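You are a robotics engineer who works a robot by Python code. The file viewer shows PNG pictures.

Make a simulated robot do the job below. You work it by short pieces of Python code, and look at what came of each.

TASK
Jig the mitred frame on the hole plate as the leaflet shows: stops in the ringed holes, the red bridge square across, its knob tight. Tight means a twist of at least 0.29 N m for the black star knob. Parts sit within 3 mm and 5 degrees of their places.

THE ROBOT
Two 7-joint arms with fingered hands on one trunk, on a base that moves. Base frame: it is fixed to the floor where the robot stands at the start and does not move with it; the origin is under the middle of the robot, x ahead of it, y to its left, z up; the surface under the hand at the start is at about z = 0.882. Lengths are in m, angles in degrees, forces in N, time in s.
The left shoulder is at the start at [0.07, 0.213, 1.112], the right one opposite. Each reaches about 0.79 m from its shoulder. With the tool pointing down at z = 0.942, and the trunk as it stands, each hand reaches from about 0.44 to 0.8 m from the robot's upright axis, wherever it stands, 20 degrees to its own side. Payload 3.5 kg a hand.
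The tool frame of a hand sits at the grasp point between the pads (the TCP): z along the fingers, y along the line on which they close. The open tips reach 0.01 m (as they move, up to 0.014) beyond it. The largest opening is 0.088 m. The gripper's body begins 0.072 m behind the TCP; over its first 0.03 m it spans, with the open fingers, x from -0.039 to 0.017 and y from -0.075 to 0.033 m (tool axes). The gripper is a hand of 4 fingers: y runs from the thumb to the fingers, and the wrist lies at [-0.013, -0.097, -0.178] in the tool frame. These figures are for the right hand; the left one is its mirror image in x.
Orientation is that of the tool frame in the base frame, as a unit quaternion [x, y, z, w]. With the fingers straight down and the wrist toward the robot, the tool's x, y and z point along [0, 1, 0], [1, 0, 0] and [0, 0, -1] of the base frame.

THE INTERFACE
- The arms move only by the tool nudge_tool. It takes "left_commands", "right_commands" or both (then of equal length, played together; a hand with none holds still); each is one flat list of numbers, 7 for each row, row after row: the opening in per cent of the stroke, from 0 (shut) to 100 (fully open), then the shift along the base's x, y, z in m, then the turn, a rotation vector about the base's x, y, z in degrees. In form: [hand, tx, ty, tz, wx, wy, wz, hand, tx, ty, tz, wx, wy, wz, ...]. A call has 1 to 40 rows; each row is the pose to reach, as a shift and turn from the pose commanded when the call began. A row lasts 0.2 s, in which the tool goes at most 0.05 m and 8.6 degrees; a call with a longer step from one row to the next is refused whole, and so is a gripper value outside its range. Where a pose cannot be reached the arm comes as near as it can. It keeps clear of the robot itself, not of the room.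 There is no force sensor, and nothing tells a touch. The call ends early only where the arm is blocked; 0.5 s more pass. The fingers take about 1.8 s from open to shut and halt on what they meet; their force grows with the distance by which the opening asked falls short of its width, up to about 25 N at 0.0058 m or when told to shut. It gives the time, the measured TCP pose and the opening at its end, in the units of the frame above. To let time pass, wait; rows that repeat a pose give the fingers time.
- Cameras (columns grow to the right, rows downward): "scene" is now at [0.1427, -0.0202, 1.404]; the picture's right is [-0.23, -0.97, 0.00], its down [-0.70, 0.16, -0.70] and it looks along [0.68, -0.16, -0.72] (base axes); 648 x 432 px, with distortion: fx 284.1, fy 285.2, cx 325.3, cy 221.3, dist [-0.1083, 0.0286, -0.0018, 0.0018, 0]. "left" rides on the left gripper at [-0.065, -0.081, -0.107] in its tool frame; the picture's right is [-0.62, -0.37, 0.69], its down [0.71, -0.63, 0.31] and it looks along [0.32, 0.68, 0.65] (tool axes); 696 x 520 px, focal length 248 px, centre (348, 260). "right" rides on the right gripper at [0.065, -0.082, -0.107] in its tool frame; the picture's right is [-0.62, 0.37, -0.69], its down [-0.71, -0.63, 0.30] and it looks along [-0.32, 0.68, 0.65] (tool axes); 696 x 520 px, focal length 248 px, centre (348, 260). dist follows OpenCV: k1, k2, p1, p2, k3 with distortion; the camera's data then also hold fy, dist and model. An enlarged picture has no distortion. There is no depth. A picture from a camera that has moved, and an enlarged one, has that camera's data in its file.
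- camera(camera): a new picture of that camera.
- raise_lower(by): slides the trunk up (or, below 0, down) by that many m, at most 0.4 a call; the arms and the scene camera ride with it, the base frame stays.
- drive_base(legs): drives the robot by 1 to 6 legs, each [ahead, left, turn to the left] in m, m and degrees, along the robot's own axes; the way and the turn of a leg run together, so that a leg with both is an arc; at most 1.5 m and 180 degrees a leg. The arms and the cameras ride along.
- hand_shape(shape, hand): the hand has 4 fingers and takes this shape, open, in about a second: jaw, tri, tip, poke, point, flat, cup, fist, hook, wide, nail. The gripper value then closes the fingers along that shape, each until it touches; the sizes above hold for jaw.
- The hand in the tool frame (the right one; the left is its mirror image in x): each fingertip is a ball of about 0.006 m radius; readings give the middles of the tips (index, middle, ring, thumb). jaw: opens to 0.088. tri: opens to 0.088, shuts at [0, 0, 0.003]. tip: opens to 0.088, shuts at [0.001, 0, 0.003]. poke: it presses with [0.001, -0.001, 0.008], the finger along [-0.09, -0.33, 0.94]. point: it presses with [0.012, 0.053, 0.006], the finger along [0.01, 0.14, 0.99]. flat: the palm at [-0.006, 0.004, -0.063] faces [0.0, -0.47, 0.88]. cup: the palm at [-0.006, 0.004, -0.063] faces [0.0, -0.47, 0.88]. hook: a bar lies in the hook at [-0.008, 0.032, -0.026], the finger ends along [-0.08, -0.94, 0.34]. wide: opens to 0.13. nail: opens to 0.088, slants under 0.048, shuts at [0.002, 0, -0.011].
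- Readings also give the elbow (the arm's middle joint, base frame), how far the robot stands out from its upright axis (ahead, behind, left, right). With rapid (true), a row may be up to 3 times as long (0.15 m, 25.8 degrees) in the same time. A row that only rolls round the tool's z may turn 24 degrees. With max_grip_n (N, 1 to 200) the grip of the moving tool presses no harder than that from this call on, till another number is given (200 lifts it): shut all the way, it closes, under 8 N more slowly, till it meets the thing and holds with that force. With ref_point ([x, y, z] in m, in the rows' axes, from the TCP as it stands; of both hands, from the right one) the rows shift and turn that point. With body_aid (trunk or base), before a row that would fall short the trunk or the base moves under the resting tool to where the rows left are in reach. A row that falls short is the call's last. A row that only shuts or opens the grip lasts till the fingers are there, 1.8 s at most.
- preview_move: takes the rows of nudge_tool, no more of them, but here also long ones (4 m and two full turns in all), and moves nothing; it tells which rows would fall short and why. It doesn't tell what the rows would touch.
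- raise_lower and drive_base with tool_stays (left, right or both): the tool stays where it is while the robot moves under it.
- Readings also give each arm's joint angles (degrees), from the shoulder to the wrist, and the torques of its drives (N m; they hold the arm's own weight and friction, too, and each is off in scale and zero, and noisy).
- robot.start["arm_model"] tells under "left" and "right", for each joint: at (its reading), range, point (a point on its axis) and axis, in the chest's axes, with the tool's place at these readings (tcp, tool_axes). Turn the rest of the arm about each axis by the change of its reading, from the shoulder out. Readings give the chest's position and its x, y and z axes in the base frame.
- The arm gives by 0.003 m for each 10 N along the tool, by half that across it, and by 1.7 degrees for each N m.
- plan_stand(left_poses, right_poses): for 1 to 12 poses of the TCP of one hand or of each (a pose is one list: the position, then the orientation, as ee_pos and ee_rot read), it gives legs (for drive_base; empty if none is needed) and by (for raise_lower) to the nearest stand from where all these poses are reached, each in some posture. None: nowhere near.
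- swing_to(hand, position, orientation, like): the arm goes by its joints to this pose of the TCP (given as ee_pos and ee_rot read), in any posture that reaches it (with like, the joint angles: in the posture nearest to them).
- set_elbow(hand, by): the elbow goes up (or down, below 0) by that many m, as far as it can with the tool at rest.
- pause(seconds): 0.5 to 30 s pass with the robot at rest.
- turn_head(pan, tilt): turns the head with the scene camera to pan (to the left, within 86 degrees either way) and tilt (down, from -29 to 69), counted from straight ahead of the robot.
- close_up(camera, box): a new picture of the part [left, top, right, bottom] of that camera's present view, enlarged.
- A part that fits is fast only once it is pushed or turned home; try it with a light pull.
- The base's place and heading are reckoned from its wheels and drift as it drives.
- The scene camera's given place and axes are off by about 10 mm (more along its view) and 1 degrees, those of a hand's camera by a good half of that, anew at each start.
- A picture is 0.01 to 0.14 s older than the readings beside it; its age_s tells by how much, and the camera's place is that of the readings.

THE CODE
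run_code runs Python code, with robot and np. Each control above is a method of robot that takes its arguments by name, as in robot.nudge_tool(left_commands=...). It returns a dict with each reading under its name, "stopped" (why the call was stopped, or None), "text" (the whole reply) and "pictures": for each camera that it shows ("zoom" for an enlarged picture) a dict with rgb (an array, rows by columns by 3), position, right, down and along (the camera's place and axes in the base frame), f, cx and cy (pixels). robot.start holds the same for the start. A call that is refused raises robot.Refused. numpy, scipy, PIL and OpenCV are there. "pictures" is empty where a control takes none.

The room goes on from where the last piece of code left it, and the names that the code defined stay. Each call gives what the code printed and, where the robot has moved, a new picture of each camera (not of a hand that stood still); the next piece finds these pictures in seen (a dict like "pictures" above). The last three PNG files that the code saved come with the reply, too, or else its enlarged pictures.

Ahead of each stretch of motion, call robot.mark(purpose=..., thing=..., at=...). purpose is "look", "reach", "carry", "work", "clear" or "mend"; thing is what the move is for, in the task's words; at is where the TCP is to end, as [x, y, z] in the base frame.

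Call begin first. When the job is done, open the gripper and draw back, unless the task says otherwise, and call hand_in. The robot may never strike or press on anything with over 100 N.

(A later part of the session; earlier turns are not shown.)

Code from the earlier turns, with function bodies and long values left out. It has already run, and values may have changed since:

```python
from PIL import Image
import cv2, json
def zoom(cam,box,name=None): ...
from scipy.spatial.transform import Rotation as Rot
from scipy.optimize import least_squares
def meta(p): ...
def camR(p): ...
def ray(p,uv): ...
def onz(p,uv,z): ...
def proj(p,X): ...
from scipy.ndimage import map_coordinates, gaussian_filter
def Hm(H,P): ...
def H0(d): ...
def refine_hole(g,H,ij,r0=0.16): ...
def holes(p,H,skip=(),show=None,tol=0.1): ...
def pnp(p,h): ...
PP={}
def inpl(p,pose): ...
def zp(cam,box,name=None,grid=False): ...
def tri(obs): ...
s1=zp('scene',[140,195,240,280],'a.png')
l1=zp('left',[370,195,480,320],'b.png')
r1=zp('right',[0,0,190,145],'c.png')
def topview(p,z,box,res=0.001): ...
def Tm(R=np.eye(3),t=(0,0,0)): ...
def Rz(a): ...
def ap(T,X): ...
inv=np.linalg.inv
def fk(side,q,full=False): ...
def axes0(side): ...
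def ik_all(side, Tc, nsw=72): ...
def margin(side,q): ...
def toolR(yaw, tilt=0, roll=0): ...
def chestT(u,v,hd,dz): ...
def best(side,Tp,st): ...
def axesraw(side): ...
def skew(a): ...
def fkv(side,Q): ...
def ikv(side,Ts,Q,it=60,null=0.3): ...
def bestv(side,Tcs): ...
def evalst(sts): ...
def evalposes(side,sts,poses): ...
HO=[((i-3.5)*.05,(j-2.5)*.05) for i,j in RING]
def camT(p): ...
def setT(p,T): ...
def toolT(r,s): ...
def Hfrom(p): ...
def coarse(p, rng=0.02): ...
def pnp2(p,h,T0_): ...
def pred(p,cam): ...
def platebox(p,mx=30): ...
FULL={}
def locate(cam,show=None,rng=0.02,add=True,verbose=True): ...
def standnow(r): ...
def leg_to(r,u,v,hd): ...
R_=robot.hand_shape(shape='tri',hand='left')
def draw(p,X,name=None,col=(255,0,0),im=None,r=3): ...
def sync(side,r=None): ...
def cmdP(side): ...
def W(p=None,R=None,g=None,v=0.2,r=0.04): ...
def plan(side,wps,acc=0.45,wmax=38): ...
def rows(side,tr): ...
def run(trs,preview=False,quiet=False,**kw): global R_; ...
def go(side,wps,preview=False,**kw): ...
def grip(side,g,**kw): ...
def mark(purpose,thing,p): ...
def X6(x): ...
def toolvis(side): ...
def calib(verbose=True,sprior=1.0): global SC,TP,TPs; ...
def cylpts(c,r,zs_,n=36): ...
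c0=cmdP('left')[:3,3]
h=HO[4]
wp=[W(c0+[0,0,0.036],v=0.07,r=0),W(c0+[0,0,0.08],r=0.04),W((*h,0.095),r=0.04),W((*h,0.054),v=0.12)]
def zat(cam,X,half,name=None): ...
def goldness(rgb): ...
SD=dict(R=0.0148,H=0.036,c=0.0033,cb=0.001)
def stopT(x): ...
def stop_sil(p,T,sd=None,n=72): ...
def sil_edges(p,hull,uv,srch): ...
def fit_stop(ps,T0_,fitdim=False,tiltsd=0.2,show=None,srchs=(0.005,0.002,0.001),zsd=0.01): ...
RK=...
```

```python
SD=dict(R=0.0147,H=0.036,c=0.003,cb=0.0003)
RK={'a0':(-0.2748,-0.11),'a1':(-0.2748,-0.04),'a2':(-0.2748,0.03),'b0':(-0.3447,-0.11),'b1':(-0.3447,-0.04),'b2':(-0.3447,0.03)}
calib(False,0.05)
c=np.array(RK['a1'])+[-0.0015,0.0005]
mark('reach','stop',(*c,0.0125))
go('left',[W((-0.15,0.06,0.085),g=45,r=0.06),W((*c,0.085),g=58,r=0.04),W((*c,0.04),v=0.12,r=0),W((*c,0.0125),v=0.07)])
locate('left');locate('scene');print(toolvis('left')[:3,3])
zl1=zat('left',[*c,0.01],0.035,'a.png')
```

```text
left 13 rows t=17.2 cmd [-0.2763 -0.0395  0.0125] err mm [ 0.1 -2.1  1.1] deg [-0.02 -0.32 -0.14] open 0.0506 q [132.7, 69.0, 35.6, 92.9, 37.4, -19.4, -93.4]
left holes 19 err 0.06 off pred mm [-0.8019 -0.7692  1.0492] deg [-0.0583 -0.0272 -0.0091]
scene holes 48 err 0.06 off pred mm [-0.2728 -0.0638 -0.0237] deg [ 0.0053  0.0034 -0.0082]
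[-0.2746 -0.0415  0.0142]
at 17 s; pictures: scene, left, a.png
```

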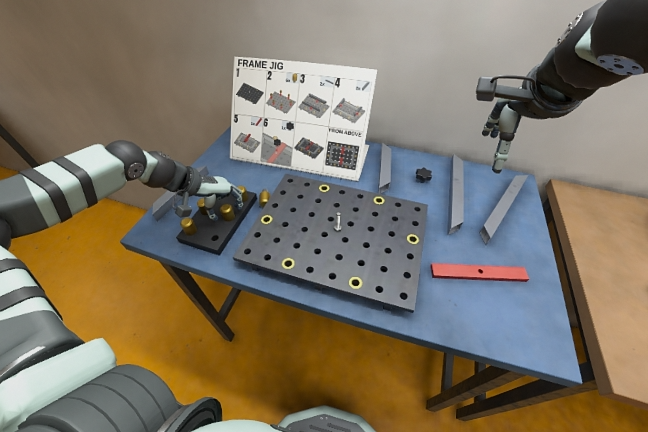

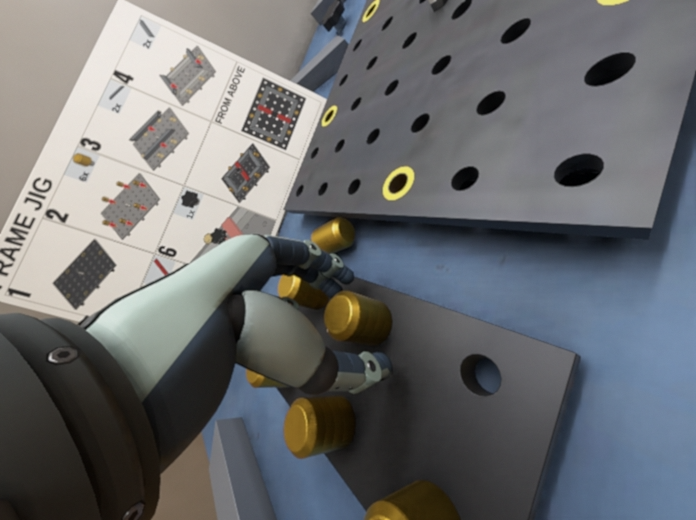

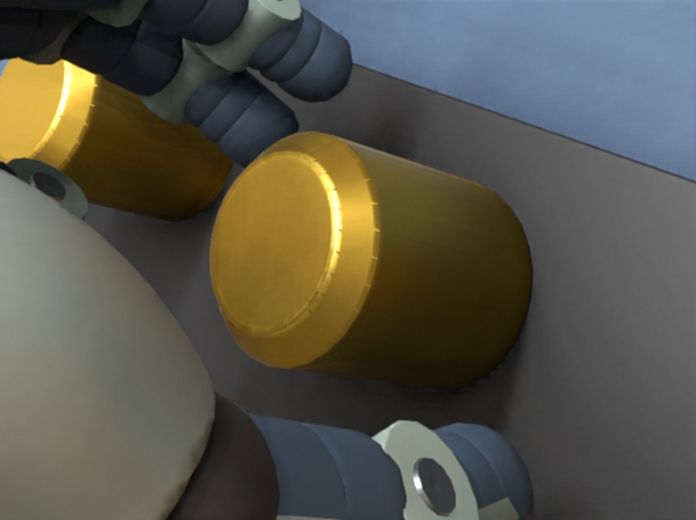

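```python
def held(side,X,cams,show='a.png',T0_=None,half=0.045,**kw):
    ps=[zat(c,X+np.array([0,0,0.012]),half) for c in cams]
    T,sd,n,e=fit_stop(ps,Tm(t=X) if T0_ is None else T0_,show=show,**kw)
    Tt=toolvis(side);Q=inv(Tt)@T
    print('stop base',T[:3,3],'axis',T[:3,2],n,'fit mm %.2f'%e,'| in tool',Q[:3,3],Q[:3,2],'| tool',Tt[:3,3])
    return T
grip('left',0,max_grip_n=8);print(R_['left_fingertips'],R_['left_joint torques'])
locate('left');locate('scene')
held('left',np.array([*RK['a1'],-0.01]),['left','scene'],'a.png')
c0=cmdP('left')[:3,3]
mark('carry','stop',(*HO[4],0.024))
go('left',[W(c0+[0,0,0.009],v=0.04)]);print(R_['left_fingertips'],R_['left_joint torques'])
locate('left');locate('scene')
held('left',np.array([*RK['a1'],-0.002]),['left','scene'],'b.png');
```

```text
left 1 rows t=19.1 cmd [-0.2763 -0.0395  0.0125] err mm [ 0.1 -1.4  0.8] deg [ 0.14 -0.33 -0.14] open 0.025 q [132.6, 69.0, 35.6, 92.8, 37.3, -19.5, -93.5]
[[-0.0069, 0.017, 0.0037], [0.0073, 0.0174, 0.003], [0.0206, -0.0055, -0.0504], [-0.0004, -0.0189, 0.0022]] [10.7, -6.39, 6.69, -2.27, -0.77, 0.03, -0.13]
left holes 20 err 0.06 off pred mm [ 0.647  -0.1588  0.7185] deg [0.1273 0.0511 0.0346]
scene holes 48 err 0.05 off pred mm [ 0.0233 -0.3071  0.035 ] deg [ 0.0161 -0.0039 -0.0049]
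stop base [-0.2759 -0.0412 -0.0107] axis [-0.0021  0.0071  1.    ] [84, 105] fit mm 0.16 | in tool [ 0.001  -0.0006  0.0246] [ 0.0026  0.0087 -1.    ] | tool [-0.2748 -0.0413  0.0139]
left 2 rows t=20.0 cmd [-0.2763 -0.0395  0.0215] err mm [ 2.1 -0.3  0.5] deg [-0.02 -0.32 -0.14] open 0.024 q [133.9, 68.7, 35.8, 92.9, 38.5, -19.9, -93.0]
[[-0.0077, 0.0165, 0.0027], [0.0073, 0.0174, 0.003], [0.0215, -0.005, -0.0527], [0.0002, -0.02, 0.002]] [12.2, -7.84, 7.67, -2.34, -1.07, -0.19, -0.07]
left holes 21 err 0.05 off pred mm [ 0.672  -0.3694 -0.3464] deg [ 0.0207 -0.0687 -0.0019]
scene holes 48 err 0.06 off pred mm [-0.0467 -0.4308 -0.0327] deg [ 0.0252 -0.002  -0.0054]
stop base [-0.2751 -0.041  -0.0029] axis [0.0057 0.0034 1.    ] [69, 90] fit mm 0.13 | in tool [ 0.0014 -0.001   0.0252] [-0.0067  0.0093 -0.9999] | tool [-0.2735 -0.0409  0.0223]
at 20 s; pictures: scene, left, a.png, b.png
```

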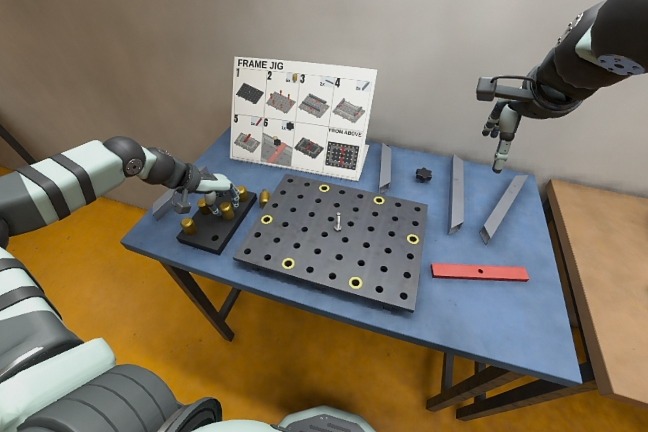

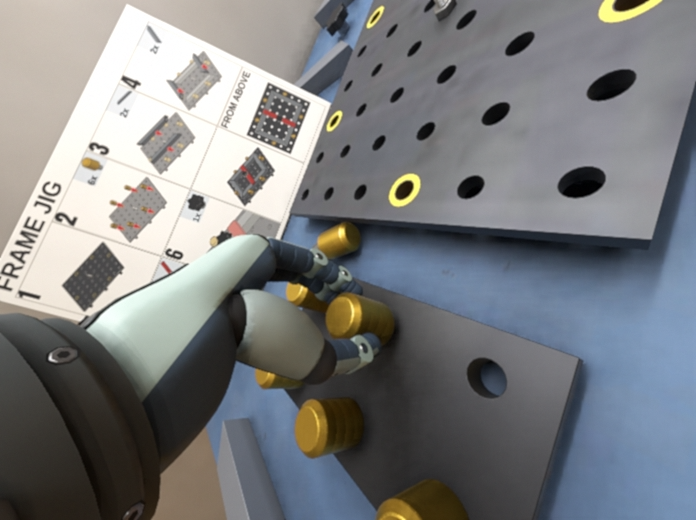

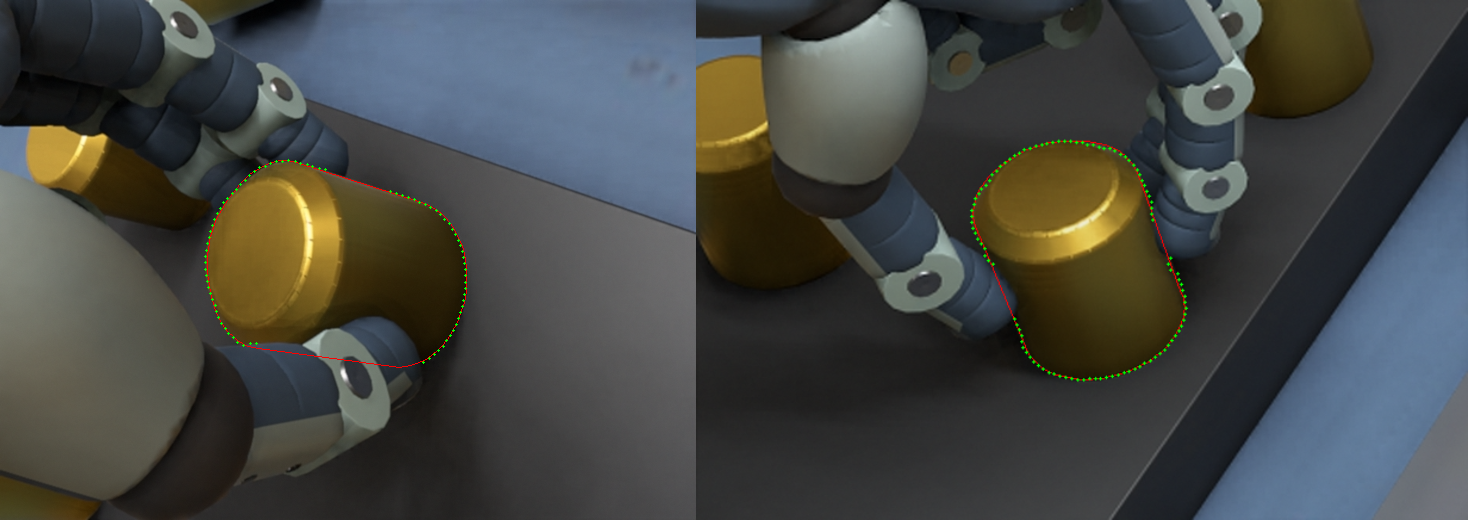

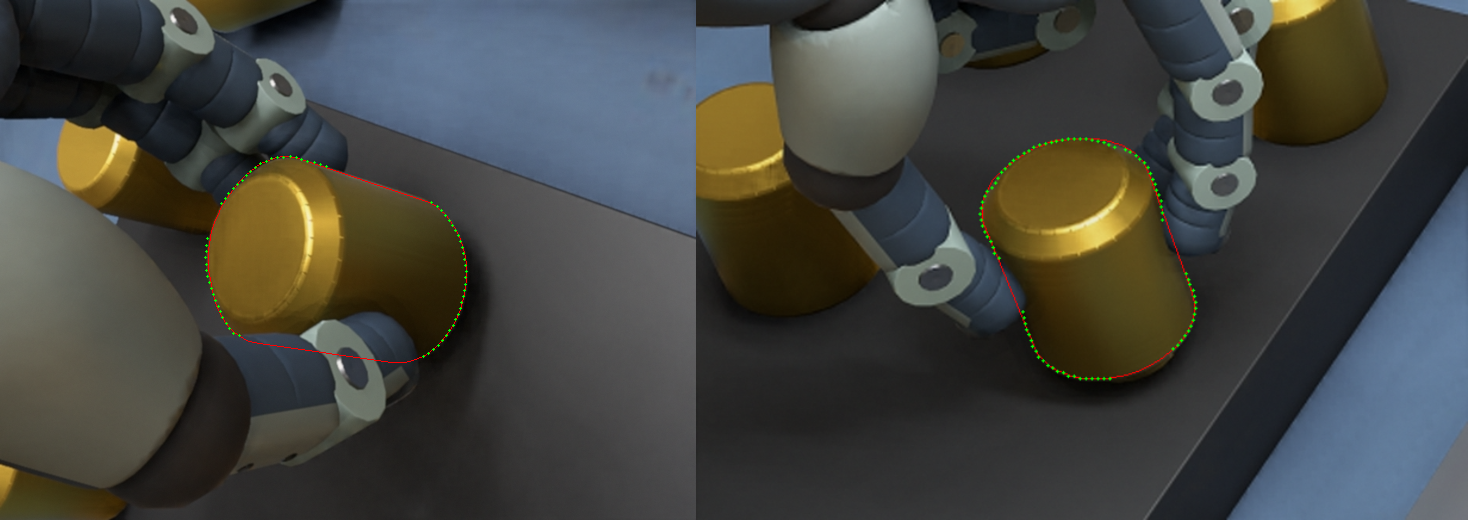

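```python
go('left',[W(c0+[0,0,0.034],v=0.05)]);print(R_['left_fingertips'],R_['left_joint torques'])
locate('left');locate('scene')
held('left',np.array([*RK['a1'],0.022]),['left','scene'],'b.png');
```

```text
left 4 rows t=21.3 cmd [-0.2763 -0.0395  0.0465] err mm [ 1.5 -0.7  1.5] deg [-0.02 -0.32 -0.14] open 0.0226 q [138.0, 68.3, 36.0, 92.9, 42.2, -21.6, -92.5]
[[-0.0073, 0.0162, 0.0041], [0.0069, 0.0164, 0.0027], [0.0198, -0.0042, -0.0551], [0.0004, -0.0203, 0.0038]] [11.22, -8.3, 7.79, -2.52, -1.18, -0.14, -0.04]
left holes 24 err 0.06 off pred mm [ 0.0523 -1.3183  0.6375] deg [ 0.0054 -0.0112 -0.0085]
scene holes 48 err 0.06 off pred mm [-0.1635 -0.2387  0.0034] deg [ 0.0143  0.0057 -0.0081]
stop base [-0.2755 -0.0414  0.0224] axis [ 0.005  -0.0042  1.    ] [70, 85] fit mm 0.13 | in tool [ 0.0017 -0.001   0.0256] [-0.0099  0.002  -0.9999] | tool [-0.2737 -0.0414  0.048 ]
at 21 s; pictures: scene, left, b.png
```

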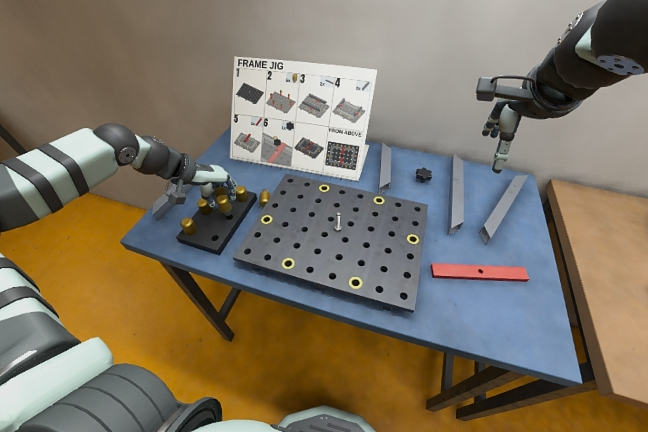

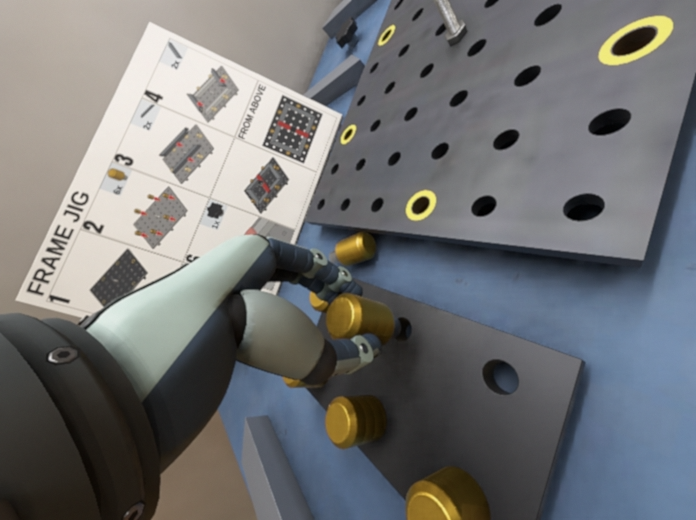

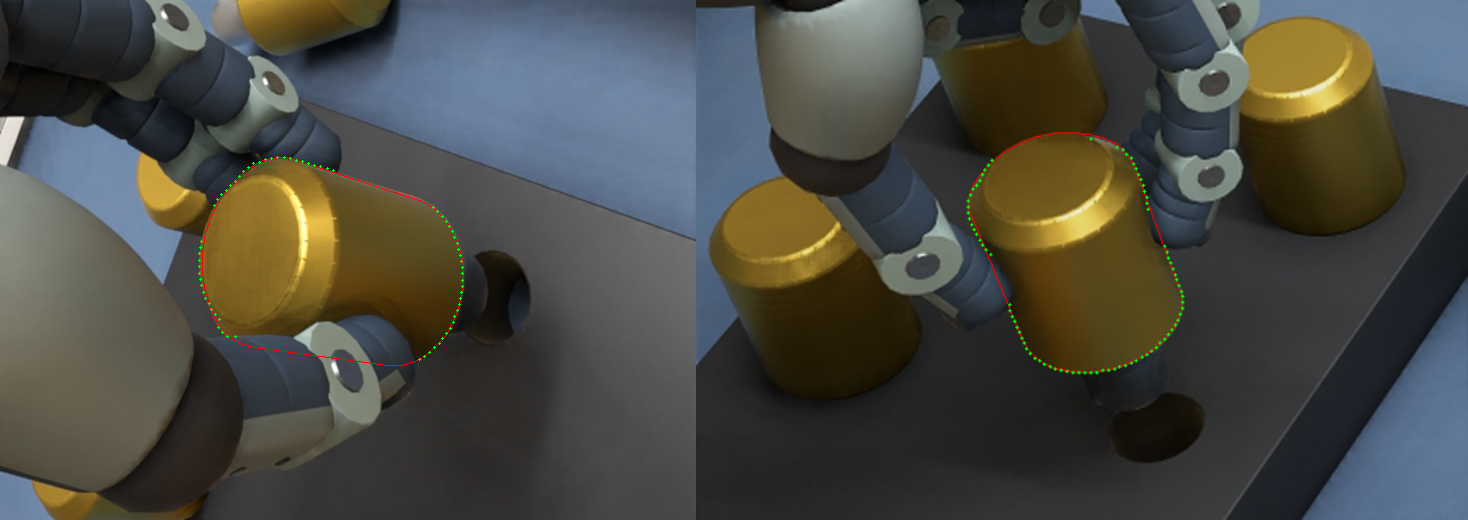

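```python
h=np.array(HO[4]);c=h+[-0.0025,0.002]
go('left',[W(c0+[0,0,0.075],r=0.03),W((*c,0.085),r=0.03,v=0.16),W((*c,0.053),v=0.1)]);print(R_['left_fingertips'])
for k in ['left','scene','right']: locate(k)
Ts=held('left',ap(toolvis('left'),[0.0017,-0.001,0.0256]),['left','scene','right'],'b.png');
```

```text
left 13 rows t=24.9 cmd [-0.0775  0.127   0.053 ] err mm [-0.1 -1.5  0.9] deg [-0.02 -0.32 -0.14] open 0.0226 q [112.7, 26.0, 51.2, 62.4, 32.6, -23.9, -69.6]
[[-0.0073, 0.0162, 0.0041], [0.0069, 0.0164, 0.0027], [0.0198, -0.0042, -0.0551], [0.0004, -0.0203, 0.0038]]
left holes 16 err 0.07 off pred mm [1.9315 0.9727 0.2028] deg [-0.1446  0.0578 -0.0041]
scene holes 48 err 0.05 off pred mm [ 0.0477 -0.1183  0.0856] deg [-0.0042 -0.0184 -0.0002]
right holes 20 err 0.07 off pred mm [ 1.1558  1.3249 -0.7765] deg [ 0.0314 -0.1207 -0.0206]
stop base [-0.0786  0.1256  0.0285] axis [-0.0111  0.0041  0.9999] [63, 91, 85] fit mm 0.11 | in tool [ 0.0017 -0.0009  0.0257] [ 0.0079 -0.0016 -1.    ] | tool [-0.0768  0.1256  0.0542]
at 25 s; pictures: scene, left
```

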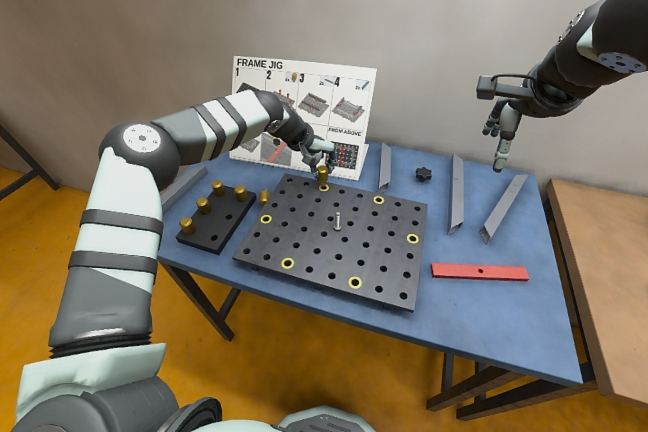

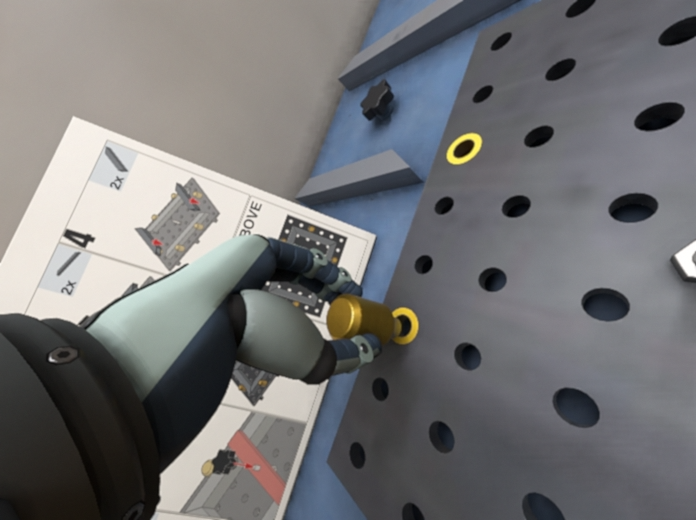

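```python
ims=[]
for k in ['scene','right']:
    p=zat(k,np.array([*h,0.015]),0.03);im=draw(p,ap(Ts,cylpts((0,0),0.0075,[-0.018],40)),r=1);ims.append(cv2.resize(im,(696,520)) if 0 else im)
    Image.fromarray(im).save(k+'.png')
```

```text
at 25 s; pictures: scene.png, right.png
```

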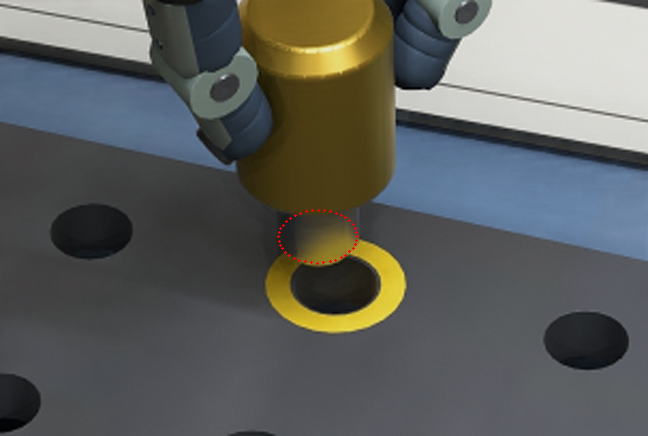

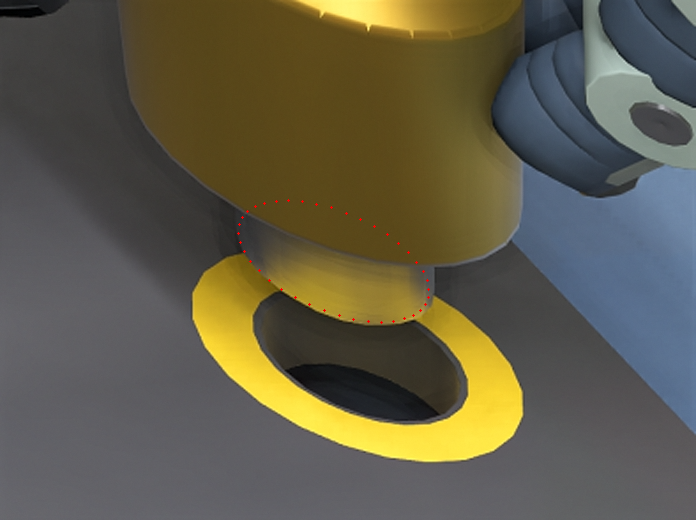

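```python
def fit_show(ims,name):
    Image.fromarray(np.hstack([cv2.resize(im,(int(im.shape[1]*330/im.shape[0]),330),interpolation=cv2.INTER_AREA) for im in ims])).save(name)
def held(side,X,cams,show='a.png',T0_=None,half=0.045,**kw):
    ps=[zat(c,X+np.array([0,0,0.008]),half) for c in cams]
    T,sd,n,e=fit_stop(ps,Tm(t=X) if T0_ is None else T0_,show='tmp.jpg',**kw)
    fit_show([np.array(Image.open('tmp.jpg'))],show)
    Tt=toolvis(side);Q=inv(Tt)@T
    print('stop base',T[:3,3],'axis',T[:3,2],n,'fit mm %.2f'%e,'| in tool',Q[:3,3],Q[:3,2],'| tool',Tt[:3,3],'pin tip',ap(T,[0,0,-0.019]))
    return T
tip=ap(Ts,[0,0,-0.019]);d=np.r_[h-tip[:2],0.022-Ts[2,3]];c0=cmdP('left')[:3,3]
go('left',[W(c0+d,v=0.03)])
for k in ['left','scene','right']: locate(k,verbose=False)
Ts=held('left',ap(toolvis('left'),[0.0017,-0.001,0.0256]),['left','scene','right'],'b.png');
```

```text
left 2 rows t=25.7 cmd [-0.0741  0.1265  0.0465] err mm [ 0.2 -2.6  2.1] deg [ 0.06 -0.25 -0.14] open 0.0226 q [112.2, 25.9, 51.3, 63.2, 32.2, -22.8, -69.2]
stop base [-0.0749  0.124   0.0232] axis [-0.0121  0.0021  0.9999] [59, 85, 73] fit mm 0.12 | in tool [ 0.0015 -0.0009  0.0255] [ 0.0092 -0.0028 -1.    ] | tool [-0.0732  0.124   0.0487] pin tip [-0.0746  0.124   0.0042]
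at 26 s; pictures: scene, left, b.png
```

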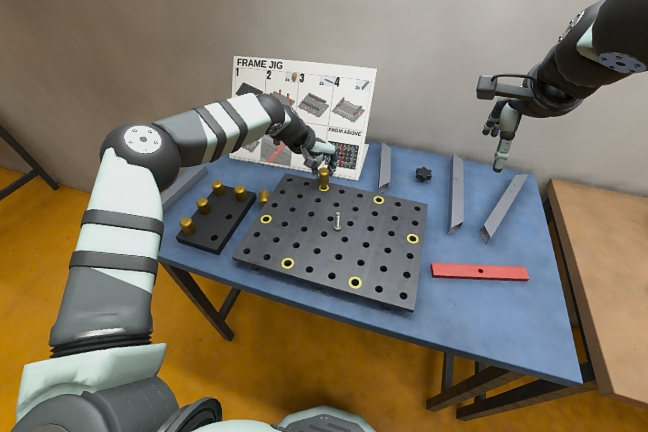

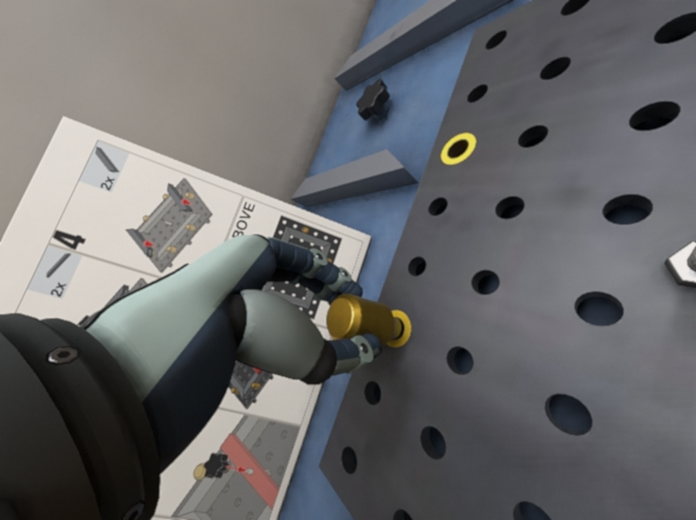

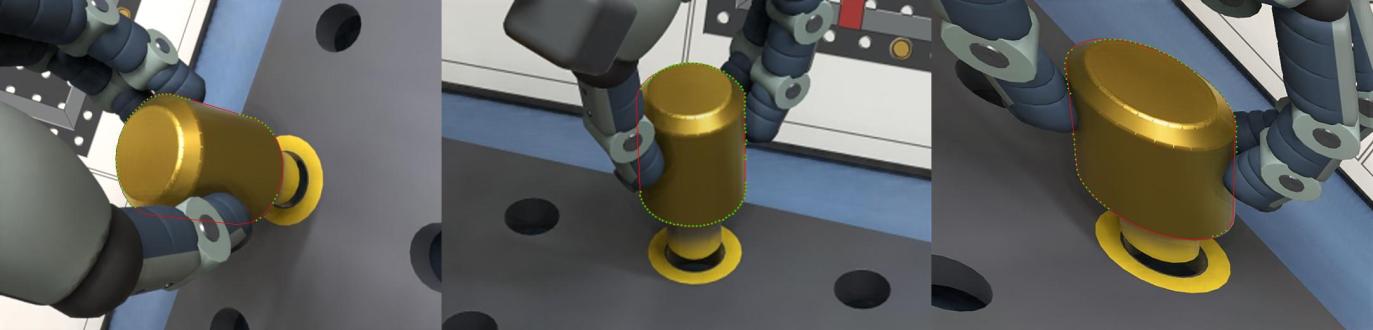

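```python
tip=ap(Ts,[0,0,-0.019]);d=h-tip[:2];c0=cmdP('left')[:3,3]
go('left',[W(c0+[*d,-0.002],v=0.012,r=0),W(c0+[*d,-0.012],v=0.02)])
for k in ['left','scene','right']: locate(k,verbose=False)
Ts=held('left',ap(toolvis('left'),[0.0017,-0.001,0.0256]),['left','scene','right'],'b.png');
```

```text
left 4 rows t=26.8 cmd [-0.0745  0.1275  0.0345] err mm [0.4 0.4 1. ] deg [-0.02 -0.32 -0.14] open 0.0226 q [110.6, 25.6, 51.0, 62.5, 31.0, -22.2, -69.3]
stop base [-0.0746  0.1257  0.0098] axis [0.0025 0.0108 0.9999] [67, 61, 74] fit mm 0.13 | in tool [ 0.0018 -0.0011  0.0257] [-0.0001  0.0117 -0.9999] | tool [-0.0725  0.1257  0.0355] pin tip [-0.0747  0.1254 -0.0092]
at 27 s; pictures: scene, left, b.png
```

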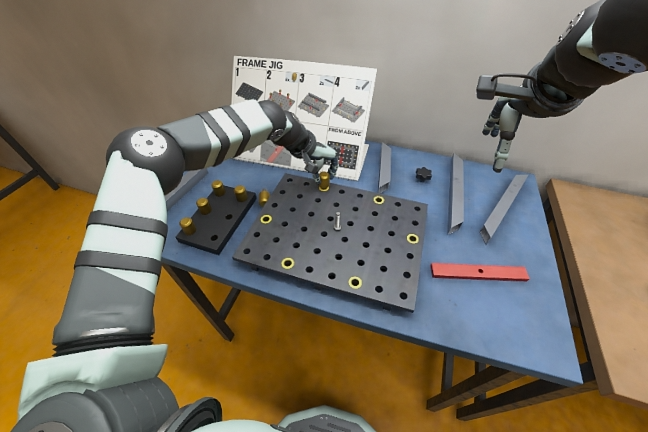

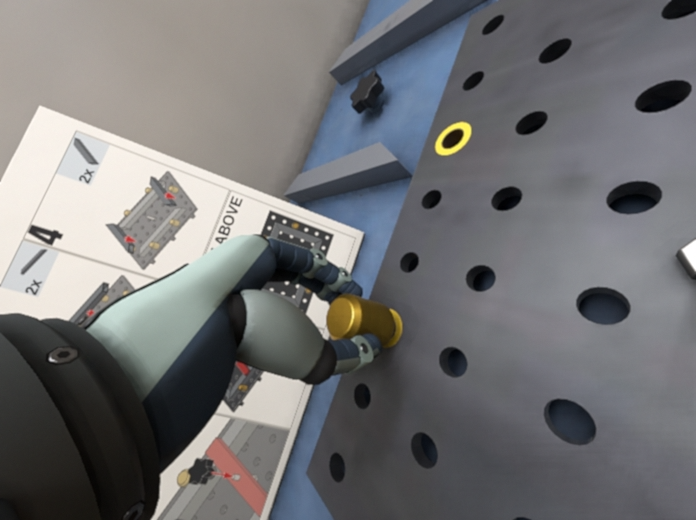

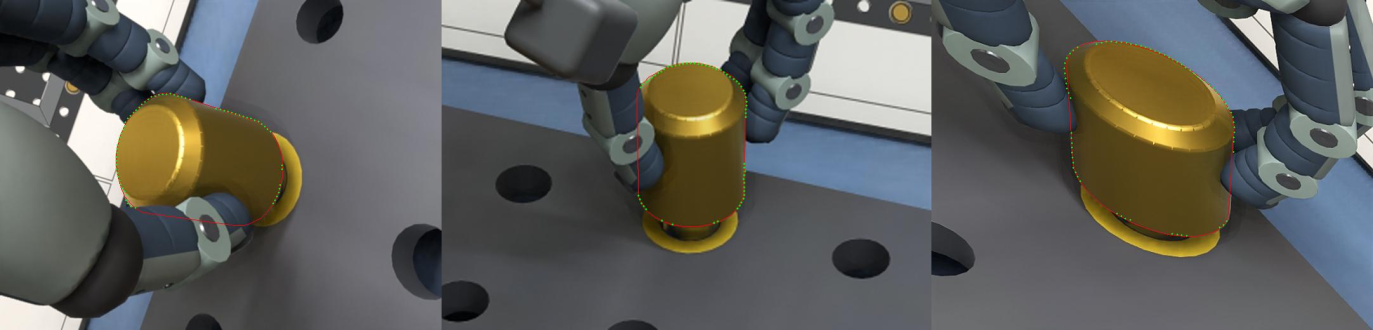

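```python
c0=cmdP('left')[:3,3]
mark('work','stop',c0+[0,0,-0.0115])
go('left',[W(c0+[-0.0002,-0.0004,-0.0115],v=0.025)])
for k in ['left','scene','right']: locate(k,verbose=False)
Ts=held('left',np.array([*h,0]),['left','scene','right'],'b.png');print(R_['left_joint torques'])
```

```text
left 3 rows t=27.7 cmd [-0.0747  0.1271  0.023 ] err mm [ 0.5 -2.2  0.4] deg [-0.02 -0.32 -0.14] open 0.0225 q [109.6, 26.0, 50.8, 63.2, 30.0, -21.1, -69.3]
stop base [-0.0751  0.125  -0.0008] axis [0.0031 0.0004 1.    ] [91, 94, 100] fit mm 0.12 | in tool [ 0.0019 -0.0008  0.0256] [-0.0048  0.0033 -1.    ] | tool [-0.0731  0.1246  0.0248] pin tip [-0.0752  0.1249 -0.0198]
[18.82, -0.32, 5.36, -3.33, -1.0, 0.18, -0.11]
at 28 s; pictures: scene, left, b.png
```

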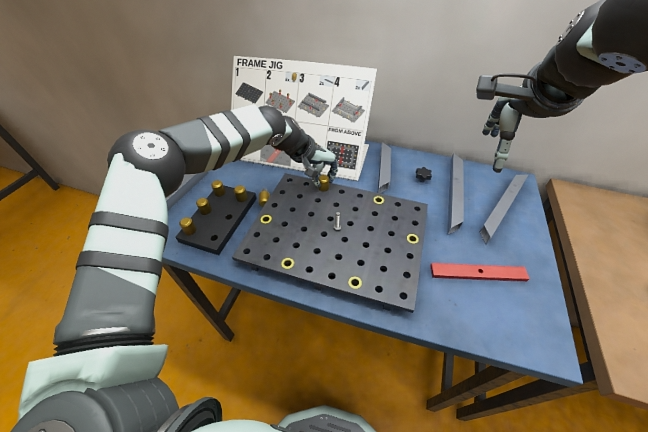

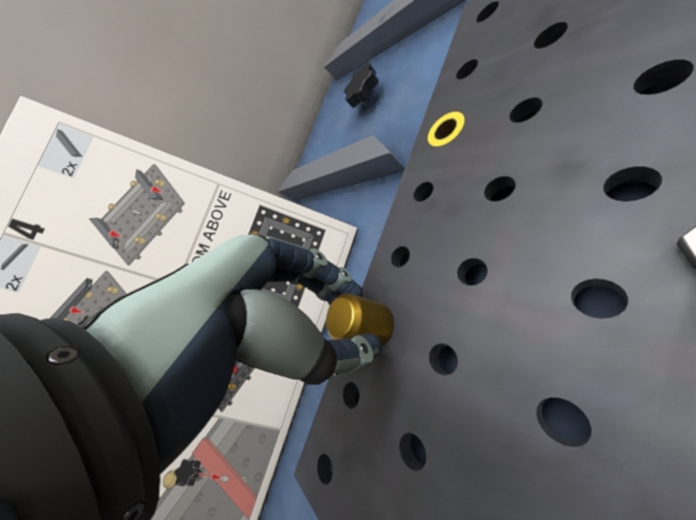

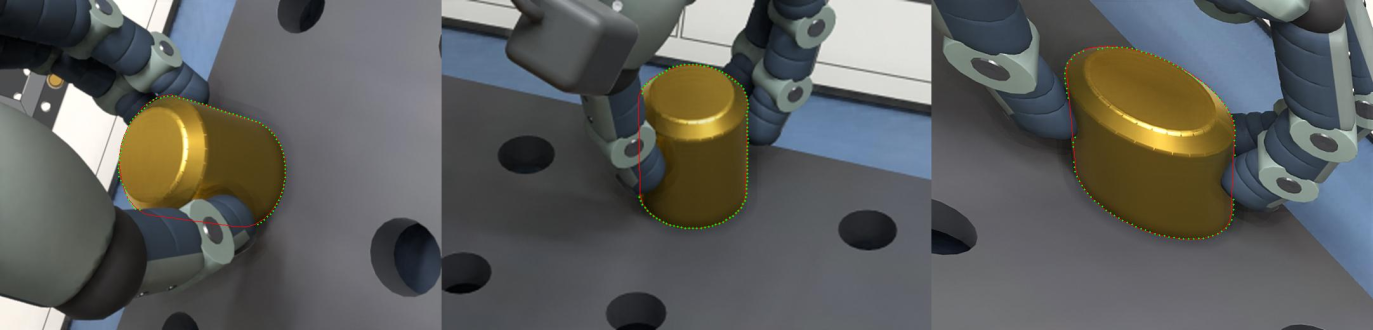

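```python
def release_and_reach(key,yaw=-30):
    c0=cmdP('left')[:3,3];c=np.array(RK[key])+[-0.0015,0.0013]
    mark('clear','stop',c0+[0,0,0.06]);grip('left',56,quiet=True)
    mark('reach','stop',(*c,0.0125))
    go('left',[W(c0+[0,0,0.03],v=0.12,r=0),W([*c0[:2],0.09],r=0.035),W((*c,0.085),yaw,58,r=0.04),W((*c,0.04),v=0.13,r=0),W((*c,0.0125),v=0.07)])
    locate('left',verbose=False);Tt=toolvis('left');e=ap(inv(Tt),[*RK[key],0]);print('stop in tool',e)
    return e
e=release_and_reach('a2')
zat('left',[*RK['a2'],0.01],0.05,'a.png');
```

```text
left 13 rows t=32.5 cmd [-0.2763  0.0313  0.0125] err mm [ 0.7 -0.6  0.4] deg [ 0.05 -0.12  0.07] open 0.0516 q [118.9, 55.0, 41.4, 74.2, 30.3, -27.3, -89.4]
stop in tool [ 0.0008 -0.0011  0.013 ]
at 32 s; pictures: scene, left, a.png
```

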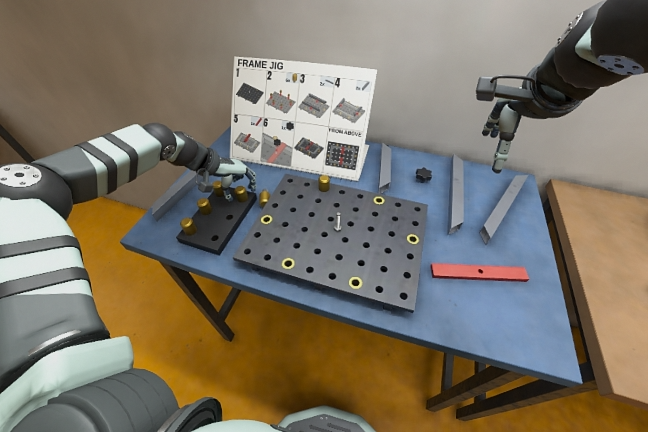

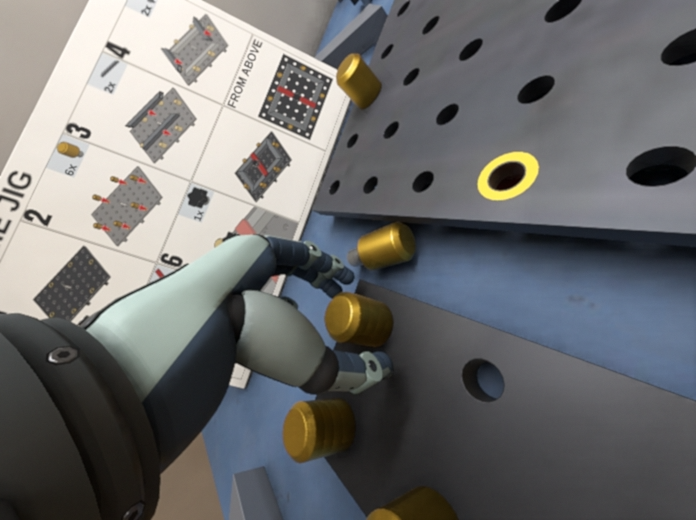

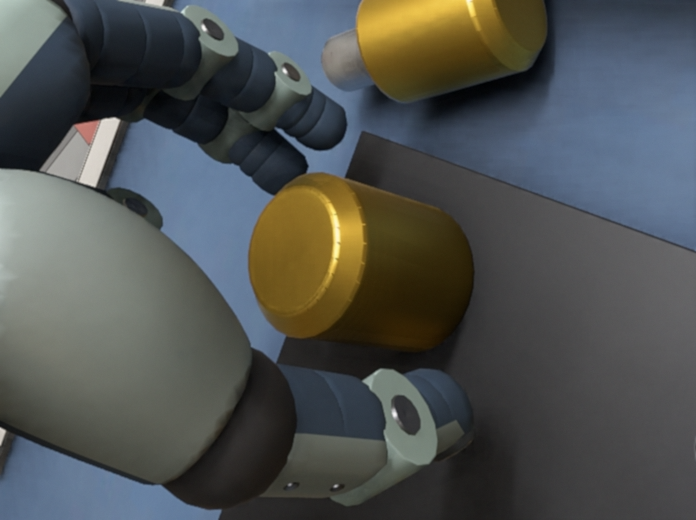

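```python
locate('scene',verbose=False)
Xf=np.array([-0.222,0.065,-0.017])
pf=[zat('left',Xf,0.05),zat('scene',Xf,0.05)]
Rf=Rz(15)@Rot.from_euler('x',90,degrees=True).as_matrix()
print(onz(pf[0],proj(pf[0],Xf),-0.017))
cen=tri([(inpl(FULL['left'],PP['left']),(386,245)),(inpl(FULL['scene'],PP['scene']),(264,199))]);print(cen)
TF,sd,n,e=fit_stop(pf,Tm(Rf,cen[0]-Rf[:,2]*0.018),show='a.png',srchs=(0.008,0.005,0.002,0.001),tiltsd=0.5);print(TF,n,e)
def lift_carry(h,yaw=-30,via=None,zc=0.10,preview=False):
    c0=cmdP('left')[:3,3];off=toolR(yaw)@[0.0015,-0.001,0];c=np.array(h)-off[:2]+[-0.0014,0.002]
    wp=[W(c0+[0,0,0.028],v=0.06,r=0),W([*c0[:2],zc],r=0.035,v=0.15)]+(via or [])+[W((*c,zc),yaw,r=0.035,v=0.17),W((*c,0.0485),v=0.09)]
    if preview: return go('left',wp,preview=True)
    mark('carry','stop',(*c,0.024))
    grip('left',0,max_grip_n=8,quiet=True);go('left',wp)
lift_carry(HO[5],-35,preview=True);
```

```text
[[-0.222  0.065 -0.017]]
(array([-0.2193,  0.0473, -0.0122]), np.float64(0.0001652443034240103))
[[ 0.8973 -0.0062  0.4413 -0.2268]
 [ 0.4413  0.0164 -0.8972  0.0662]
 [-0.0017  0.9998  0.0174 -0.0173]
 [ 0.      0.      0.      1.    ]] [89, 72] 0.09243073716112582
19 rows: every row is in reach
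left fingertips at the last pose, as now bent (base frame): [[0.709, -0.219, 0.927], [0.721, -0.212, 0.928], [0.712, -0.173, 0.977], [0.68, -0.163, 0.928]]
at 32 s; pictures: scene, a.png
```

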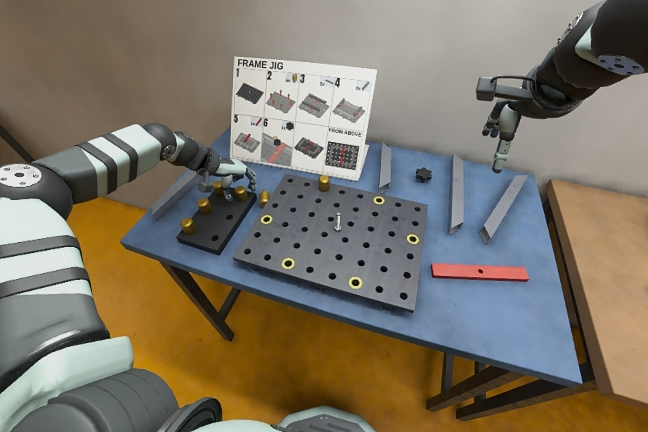

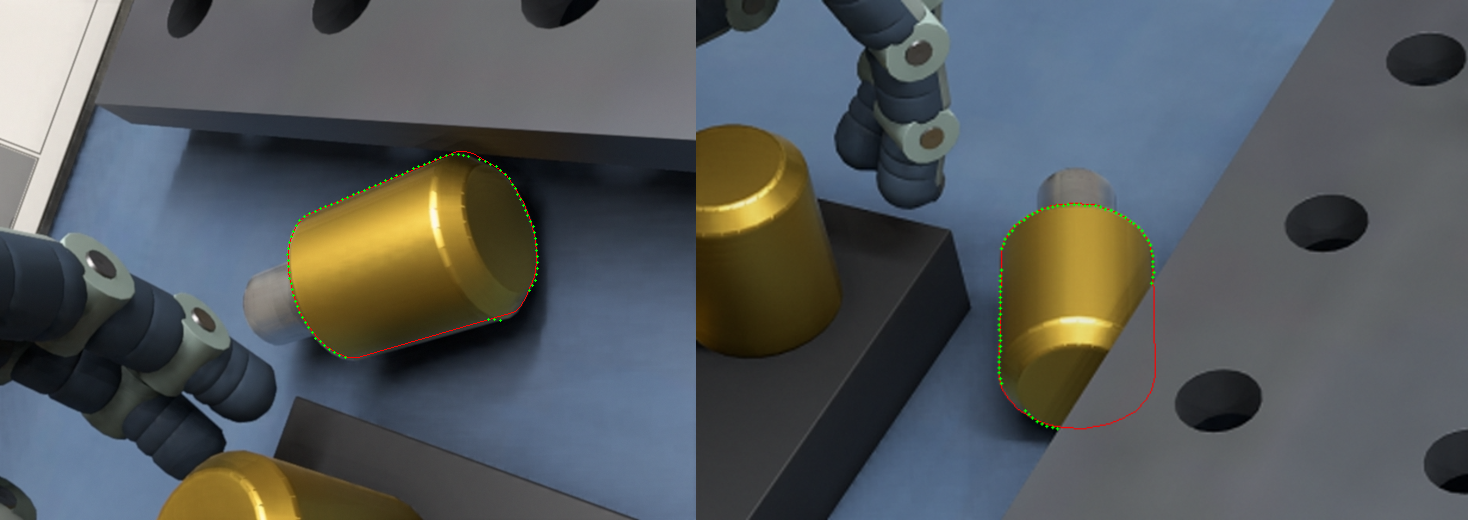

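```python
def look_stop(cams=('left','scene','right'),X=None,**kw):
    ok=[]
    X0=None
    for k in cams:
        T=locate(k,verbose=False)
        if k=='left' and X is None: X=ap(toolvis('left'),[0.0015,-0.001,0.025])
        f=inpl(FULL[k],PP[k]);uv=proj(f,X)[0];hh,ww=f['rgb'].shape[:2]
        if T is not None and 15<uv[0]<ww-15 and 15<uv[1]<hh-15: ok.append(k)
    return held('left',X,ok,'b.png',**kw)
h=np.array(HO[5]);lift_carry(h,-35)
Ts=look_stop()
```

```text
left 19 rows t=38.5 cmd [0.0754 0.127  0.0485] err mm [ 0.9 -1.   2.5] deg [0.23 0.02 0.15] open 0.0203 q [109.9, 8.1, 55.6, 57.6, 34.5, -19.8, -61.3]
stop base [0.0762 0.1248 0.028 ] axis [-0.0226  0.0043  0.9997] [59, 48, 74] fit mm 0.18 | in tool [ 0.0009 -0.0015  0.0242] [ 0.0241 -0.0081 -0.9997] | tool [0.0778 0.1254 0.0523] pin tip [0.0766 0.1247 0.009 ]
at 39 s; pictures: scene, left, b.png
```

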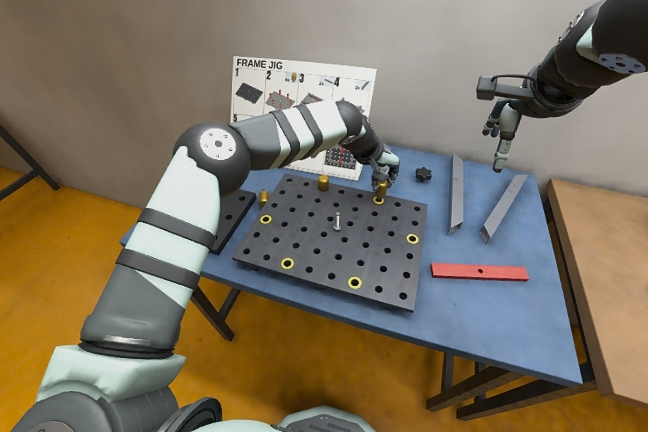

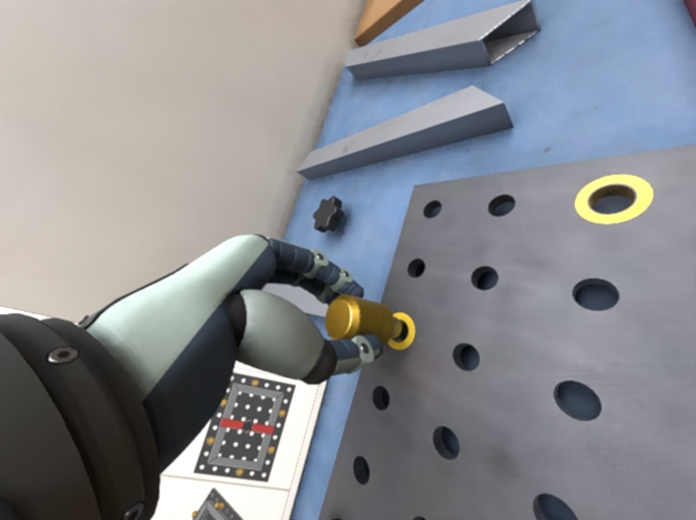

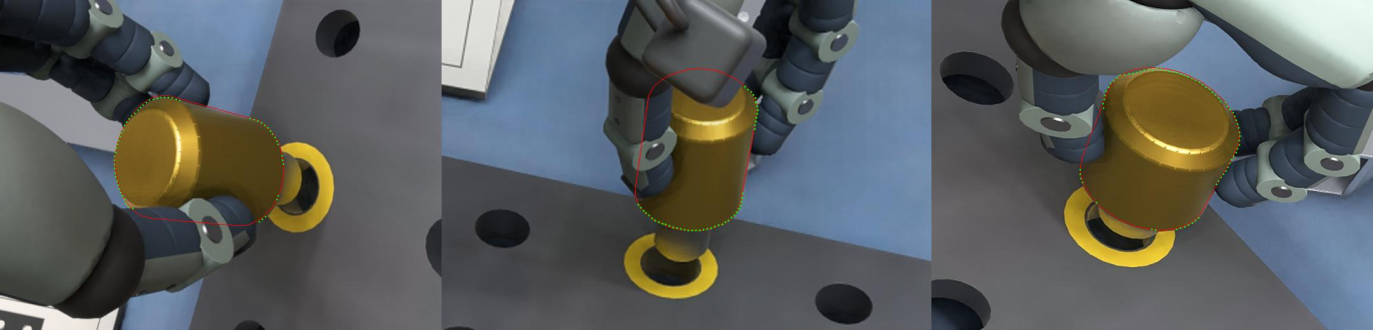

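```python
print(R_['left_fingertips'])
def feed(h,Ts,depth=0.007):
    tip=ap(Ts,[0,0,-0.019]);d=np.array(h)-tip[:2];c0=cmdP('left')[:3,3]
    go('left',[W(c0+[*d,-max(0.001,tip[2]-0.003)],v=0.025,r=0),W(c0+[*d,-tip[2]-depth],v=0.02)])
def seat(h,Ts):
    c0=cmdP('left')[:3,3];d=(np.array(h)-Ts[:2,3])*0.5;p=c0+[*d,-Ts[2,3]-0.0025]
    mark('work','stop',p);go('left',[W(p,v=0.03)])
feed(h,Ts);Ts=look_stop()
```

```text
[[-0.0084, 0.0153, 0.0048], [0.0085, 0.0158, 0.0021], [0.0213, -0.0038, -0.0563], [-0.0003, -0.0199, 0.0026]]
left 5 rows t=40.1 cmd [0.0738 0.1273 0.0325] err mm [ 0.5 -1.3  1.2] deg [ 0.3  -0.07  0.15] open 0.0204 q [108.3, 8.6, 55.0, 58.3, 32.9, -18.3, -61.4]
stop base [0.0743 0.1252 0.0102] axis [-0.054  -0.0129  0.9985] [66, 30, 64] fit mm 0.21 | in tool [ 0.0012 -0.0002  0.0245] [ 0.0399 -0.0379 -0.9985] | tool [0.0754 0.1245 0.0347] pin tip [ 0.0753  0.1254 -0.0087]
at 40 s; pictures: scene, left, b.png
```

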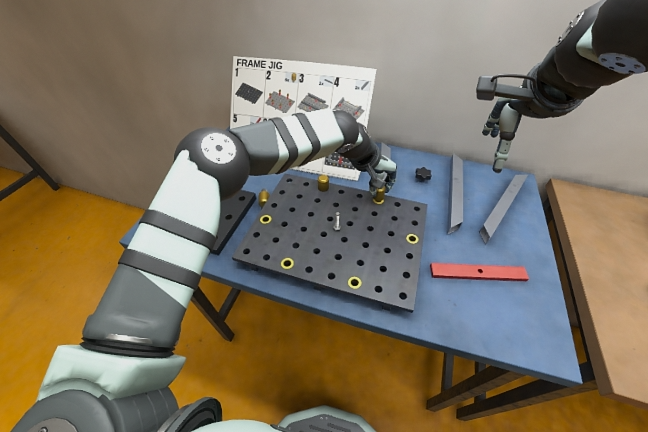

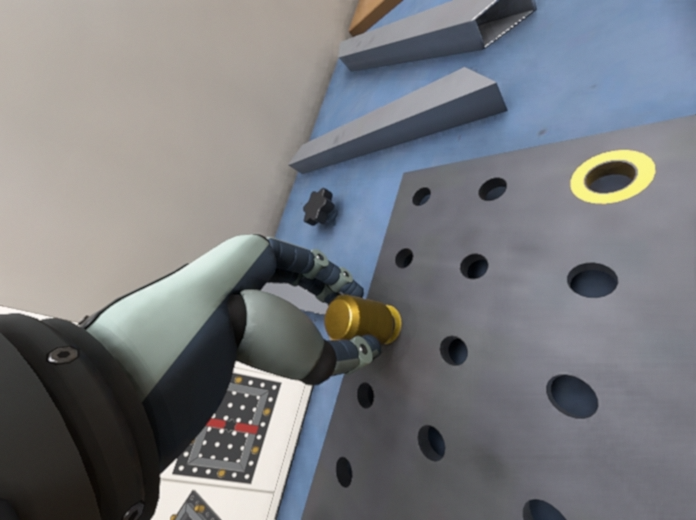

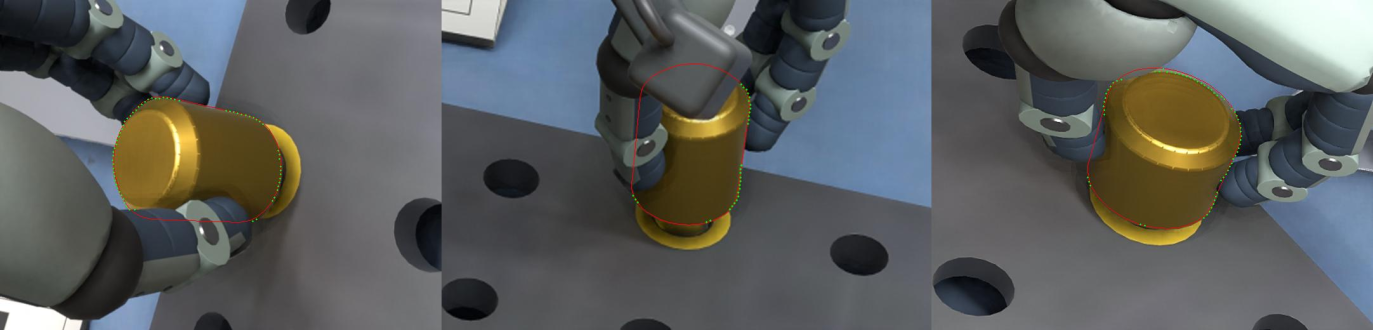

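```python
def seat(h,Ts):
    c0=cmdP('left')[:3,3];d=(np.array(h)-ap(Ts,[0,0,0.015])[:2])*0.8;p=c0+[*d,-Ts[2,3]-0.0025]
    mark('work','stop',p);go('left',[W(p,v=0.03)])
seat(h,Ts);Ts=look_stop();print(R_['left_fingertips'])
```

```text
left 3 rows t=41.0 cmd [0.075  0.1273 0.0197] err mm [ 0.9 -0.5  2.3] deg [ 0.3  -0.07  0.15] open 0.0213 q [106.9, 8.1, 54.6, 57.7, 32.0, -17.6, -61.4]
stop base [ 0.0752  0.1247 -0.0008] axis [0.0011 0.0097 1.    ] [88, 60, 92] fit mm 0.17 | in tool [ 0.0015 -0.0016  0.0237] [ 0.0088  0.0112 -0.9999] | tool [0.0773 0.1251 0.0229] pin tip [ 0.0751  0.1245 -0.0198]
[[-0.0084, 0.0153, 0.0048], [0.0085, 0.0158, 0.0021], [0.0213, -0.0038, -0.0563], [0.0015, -0.0207, 0.002]]
at 41 s; pictures: scene, left, b.png
```

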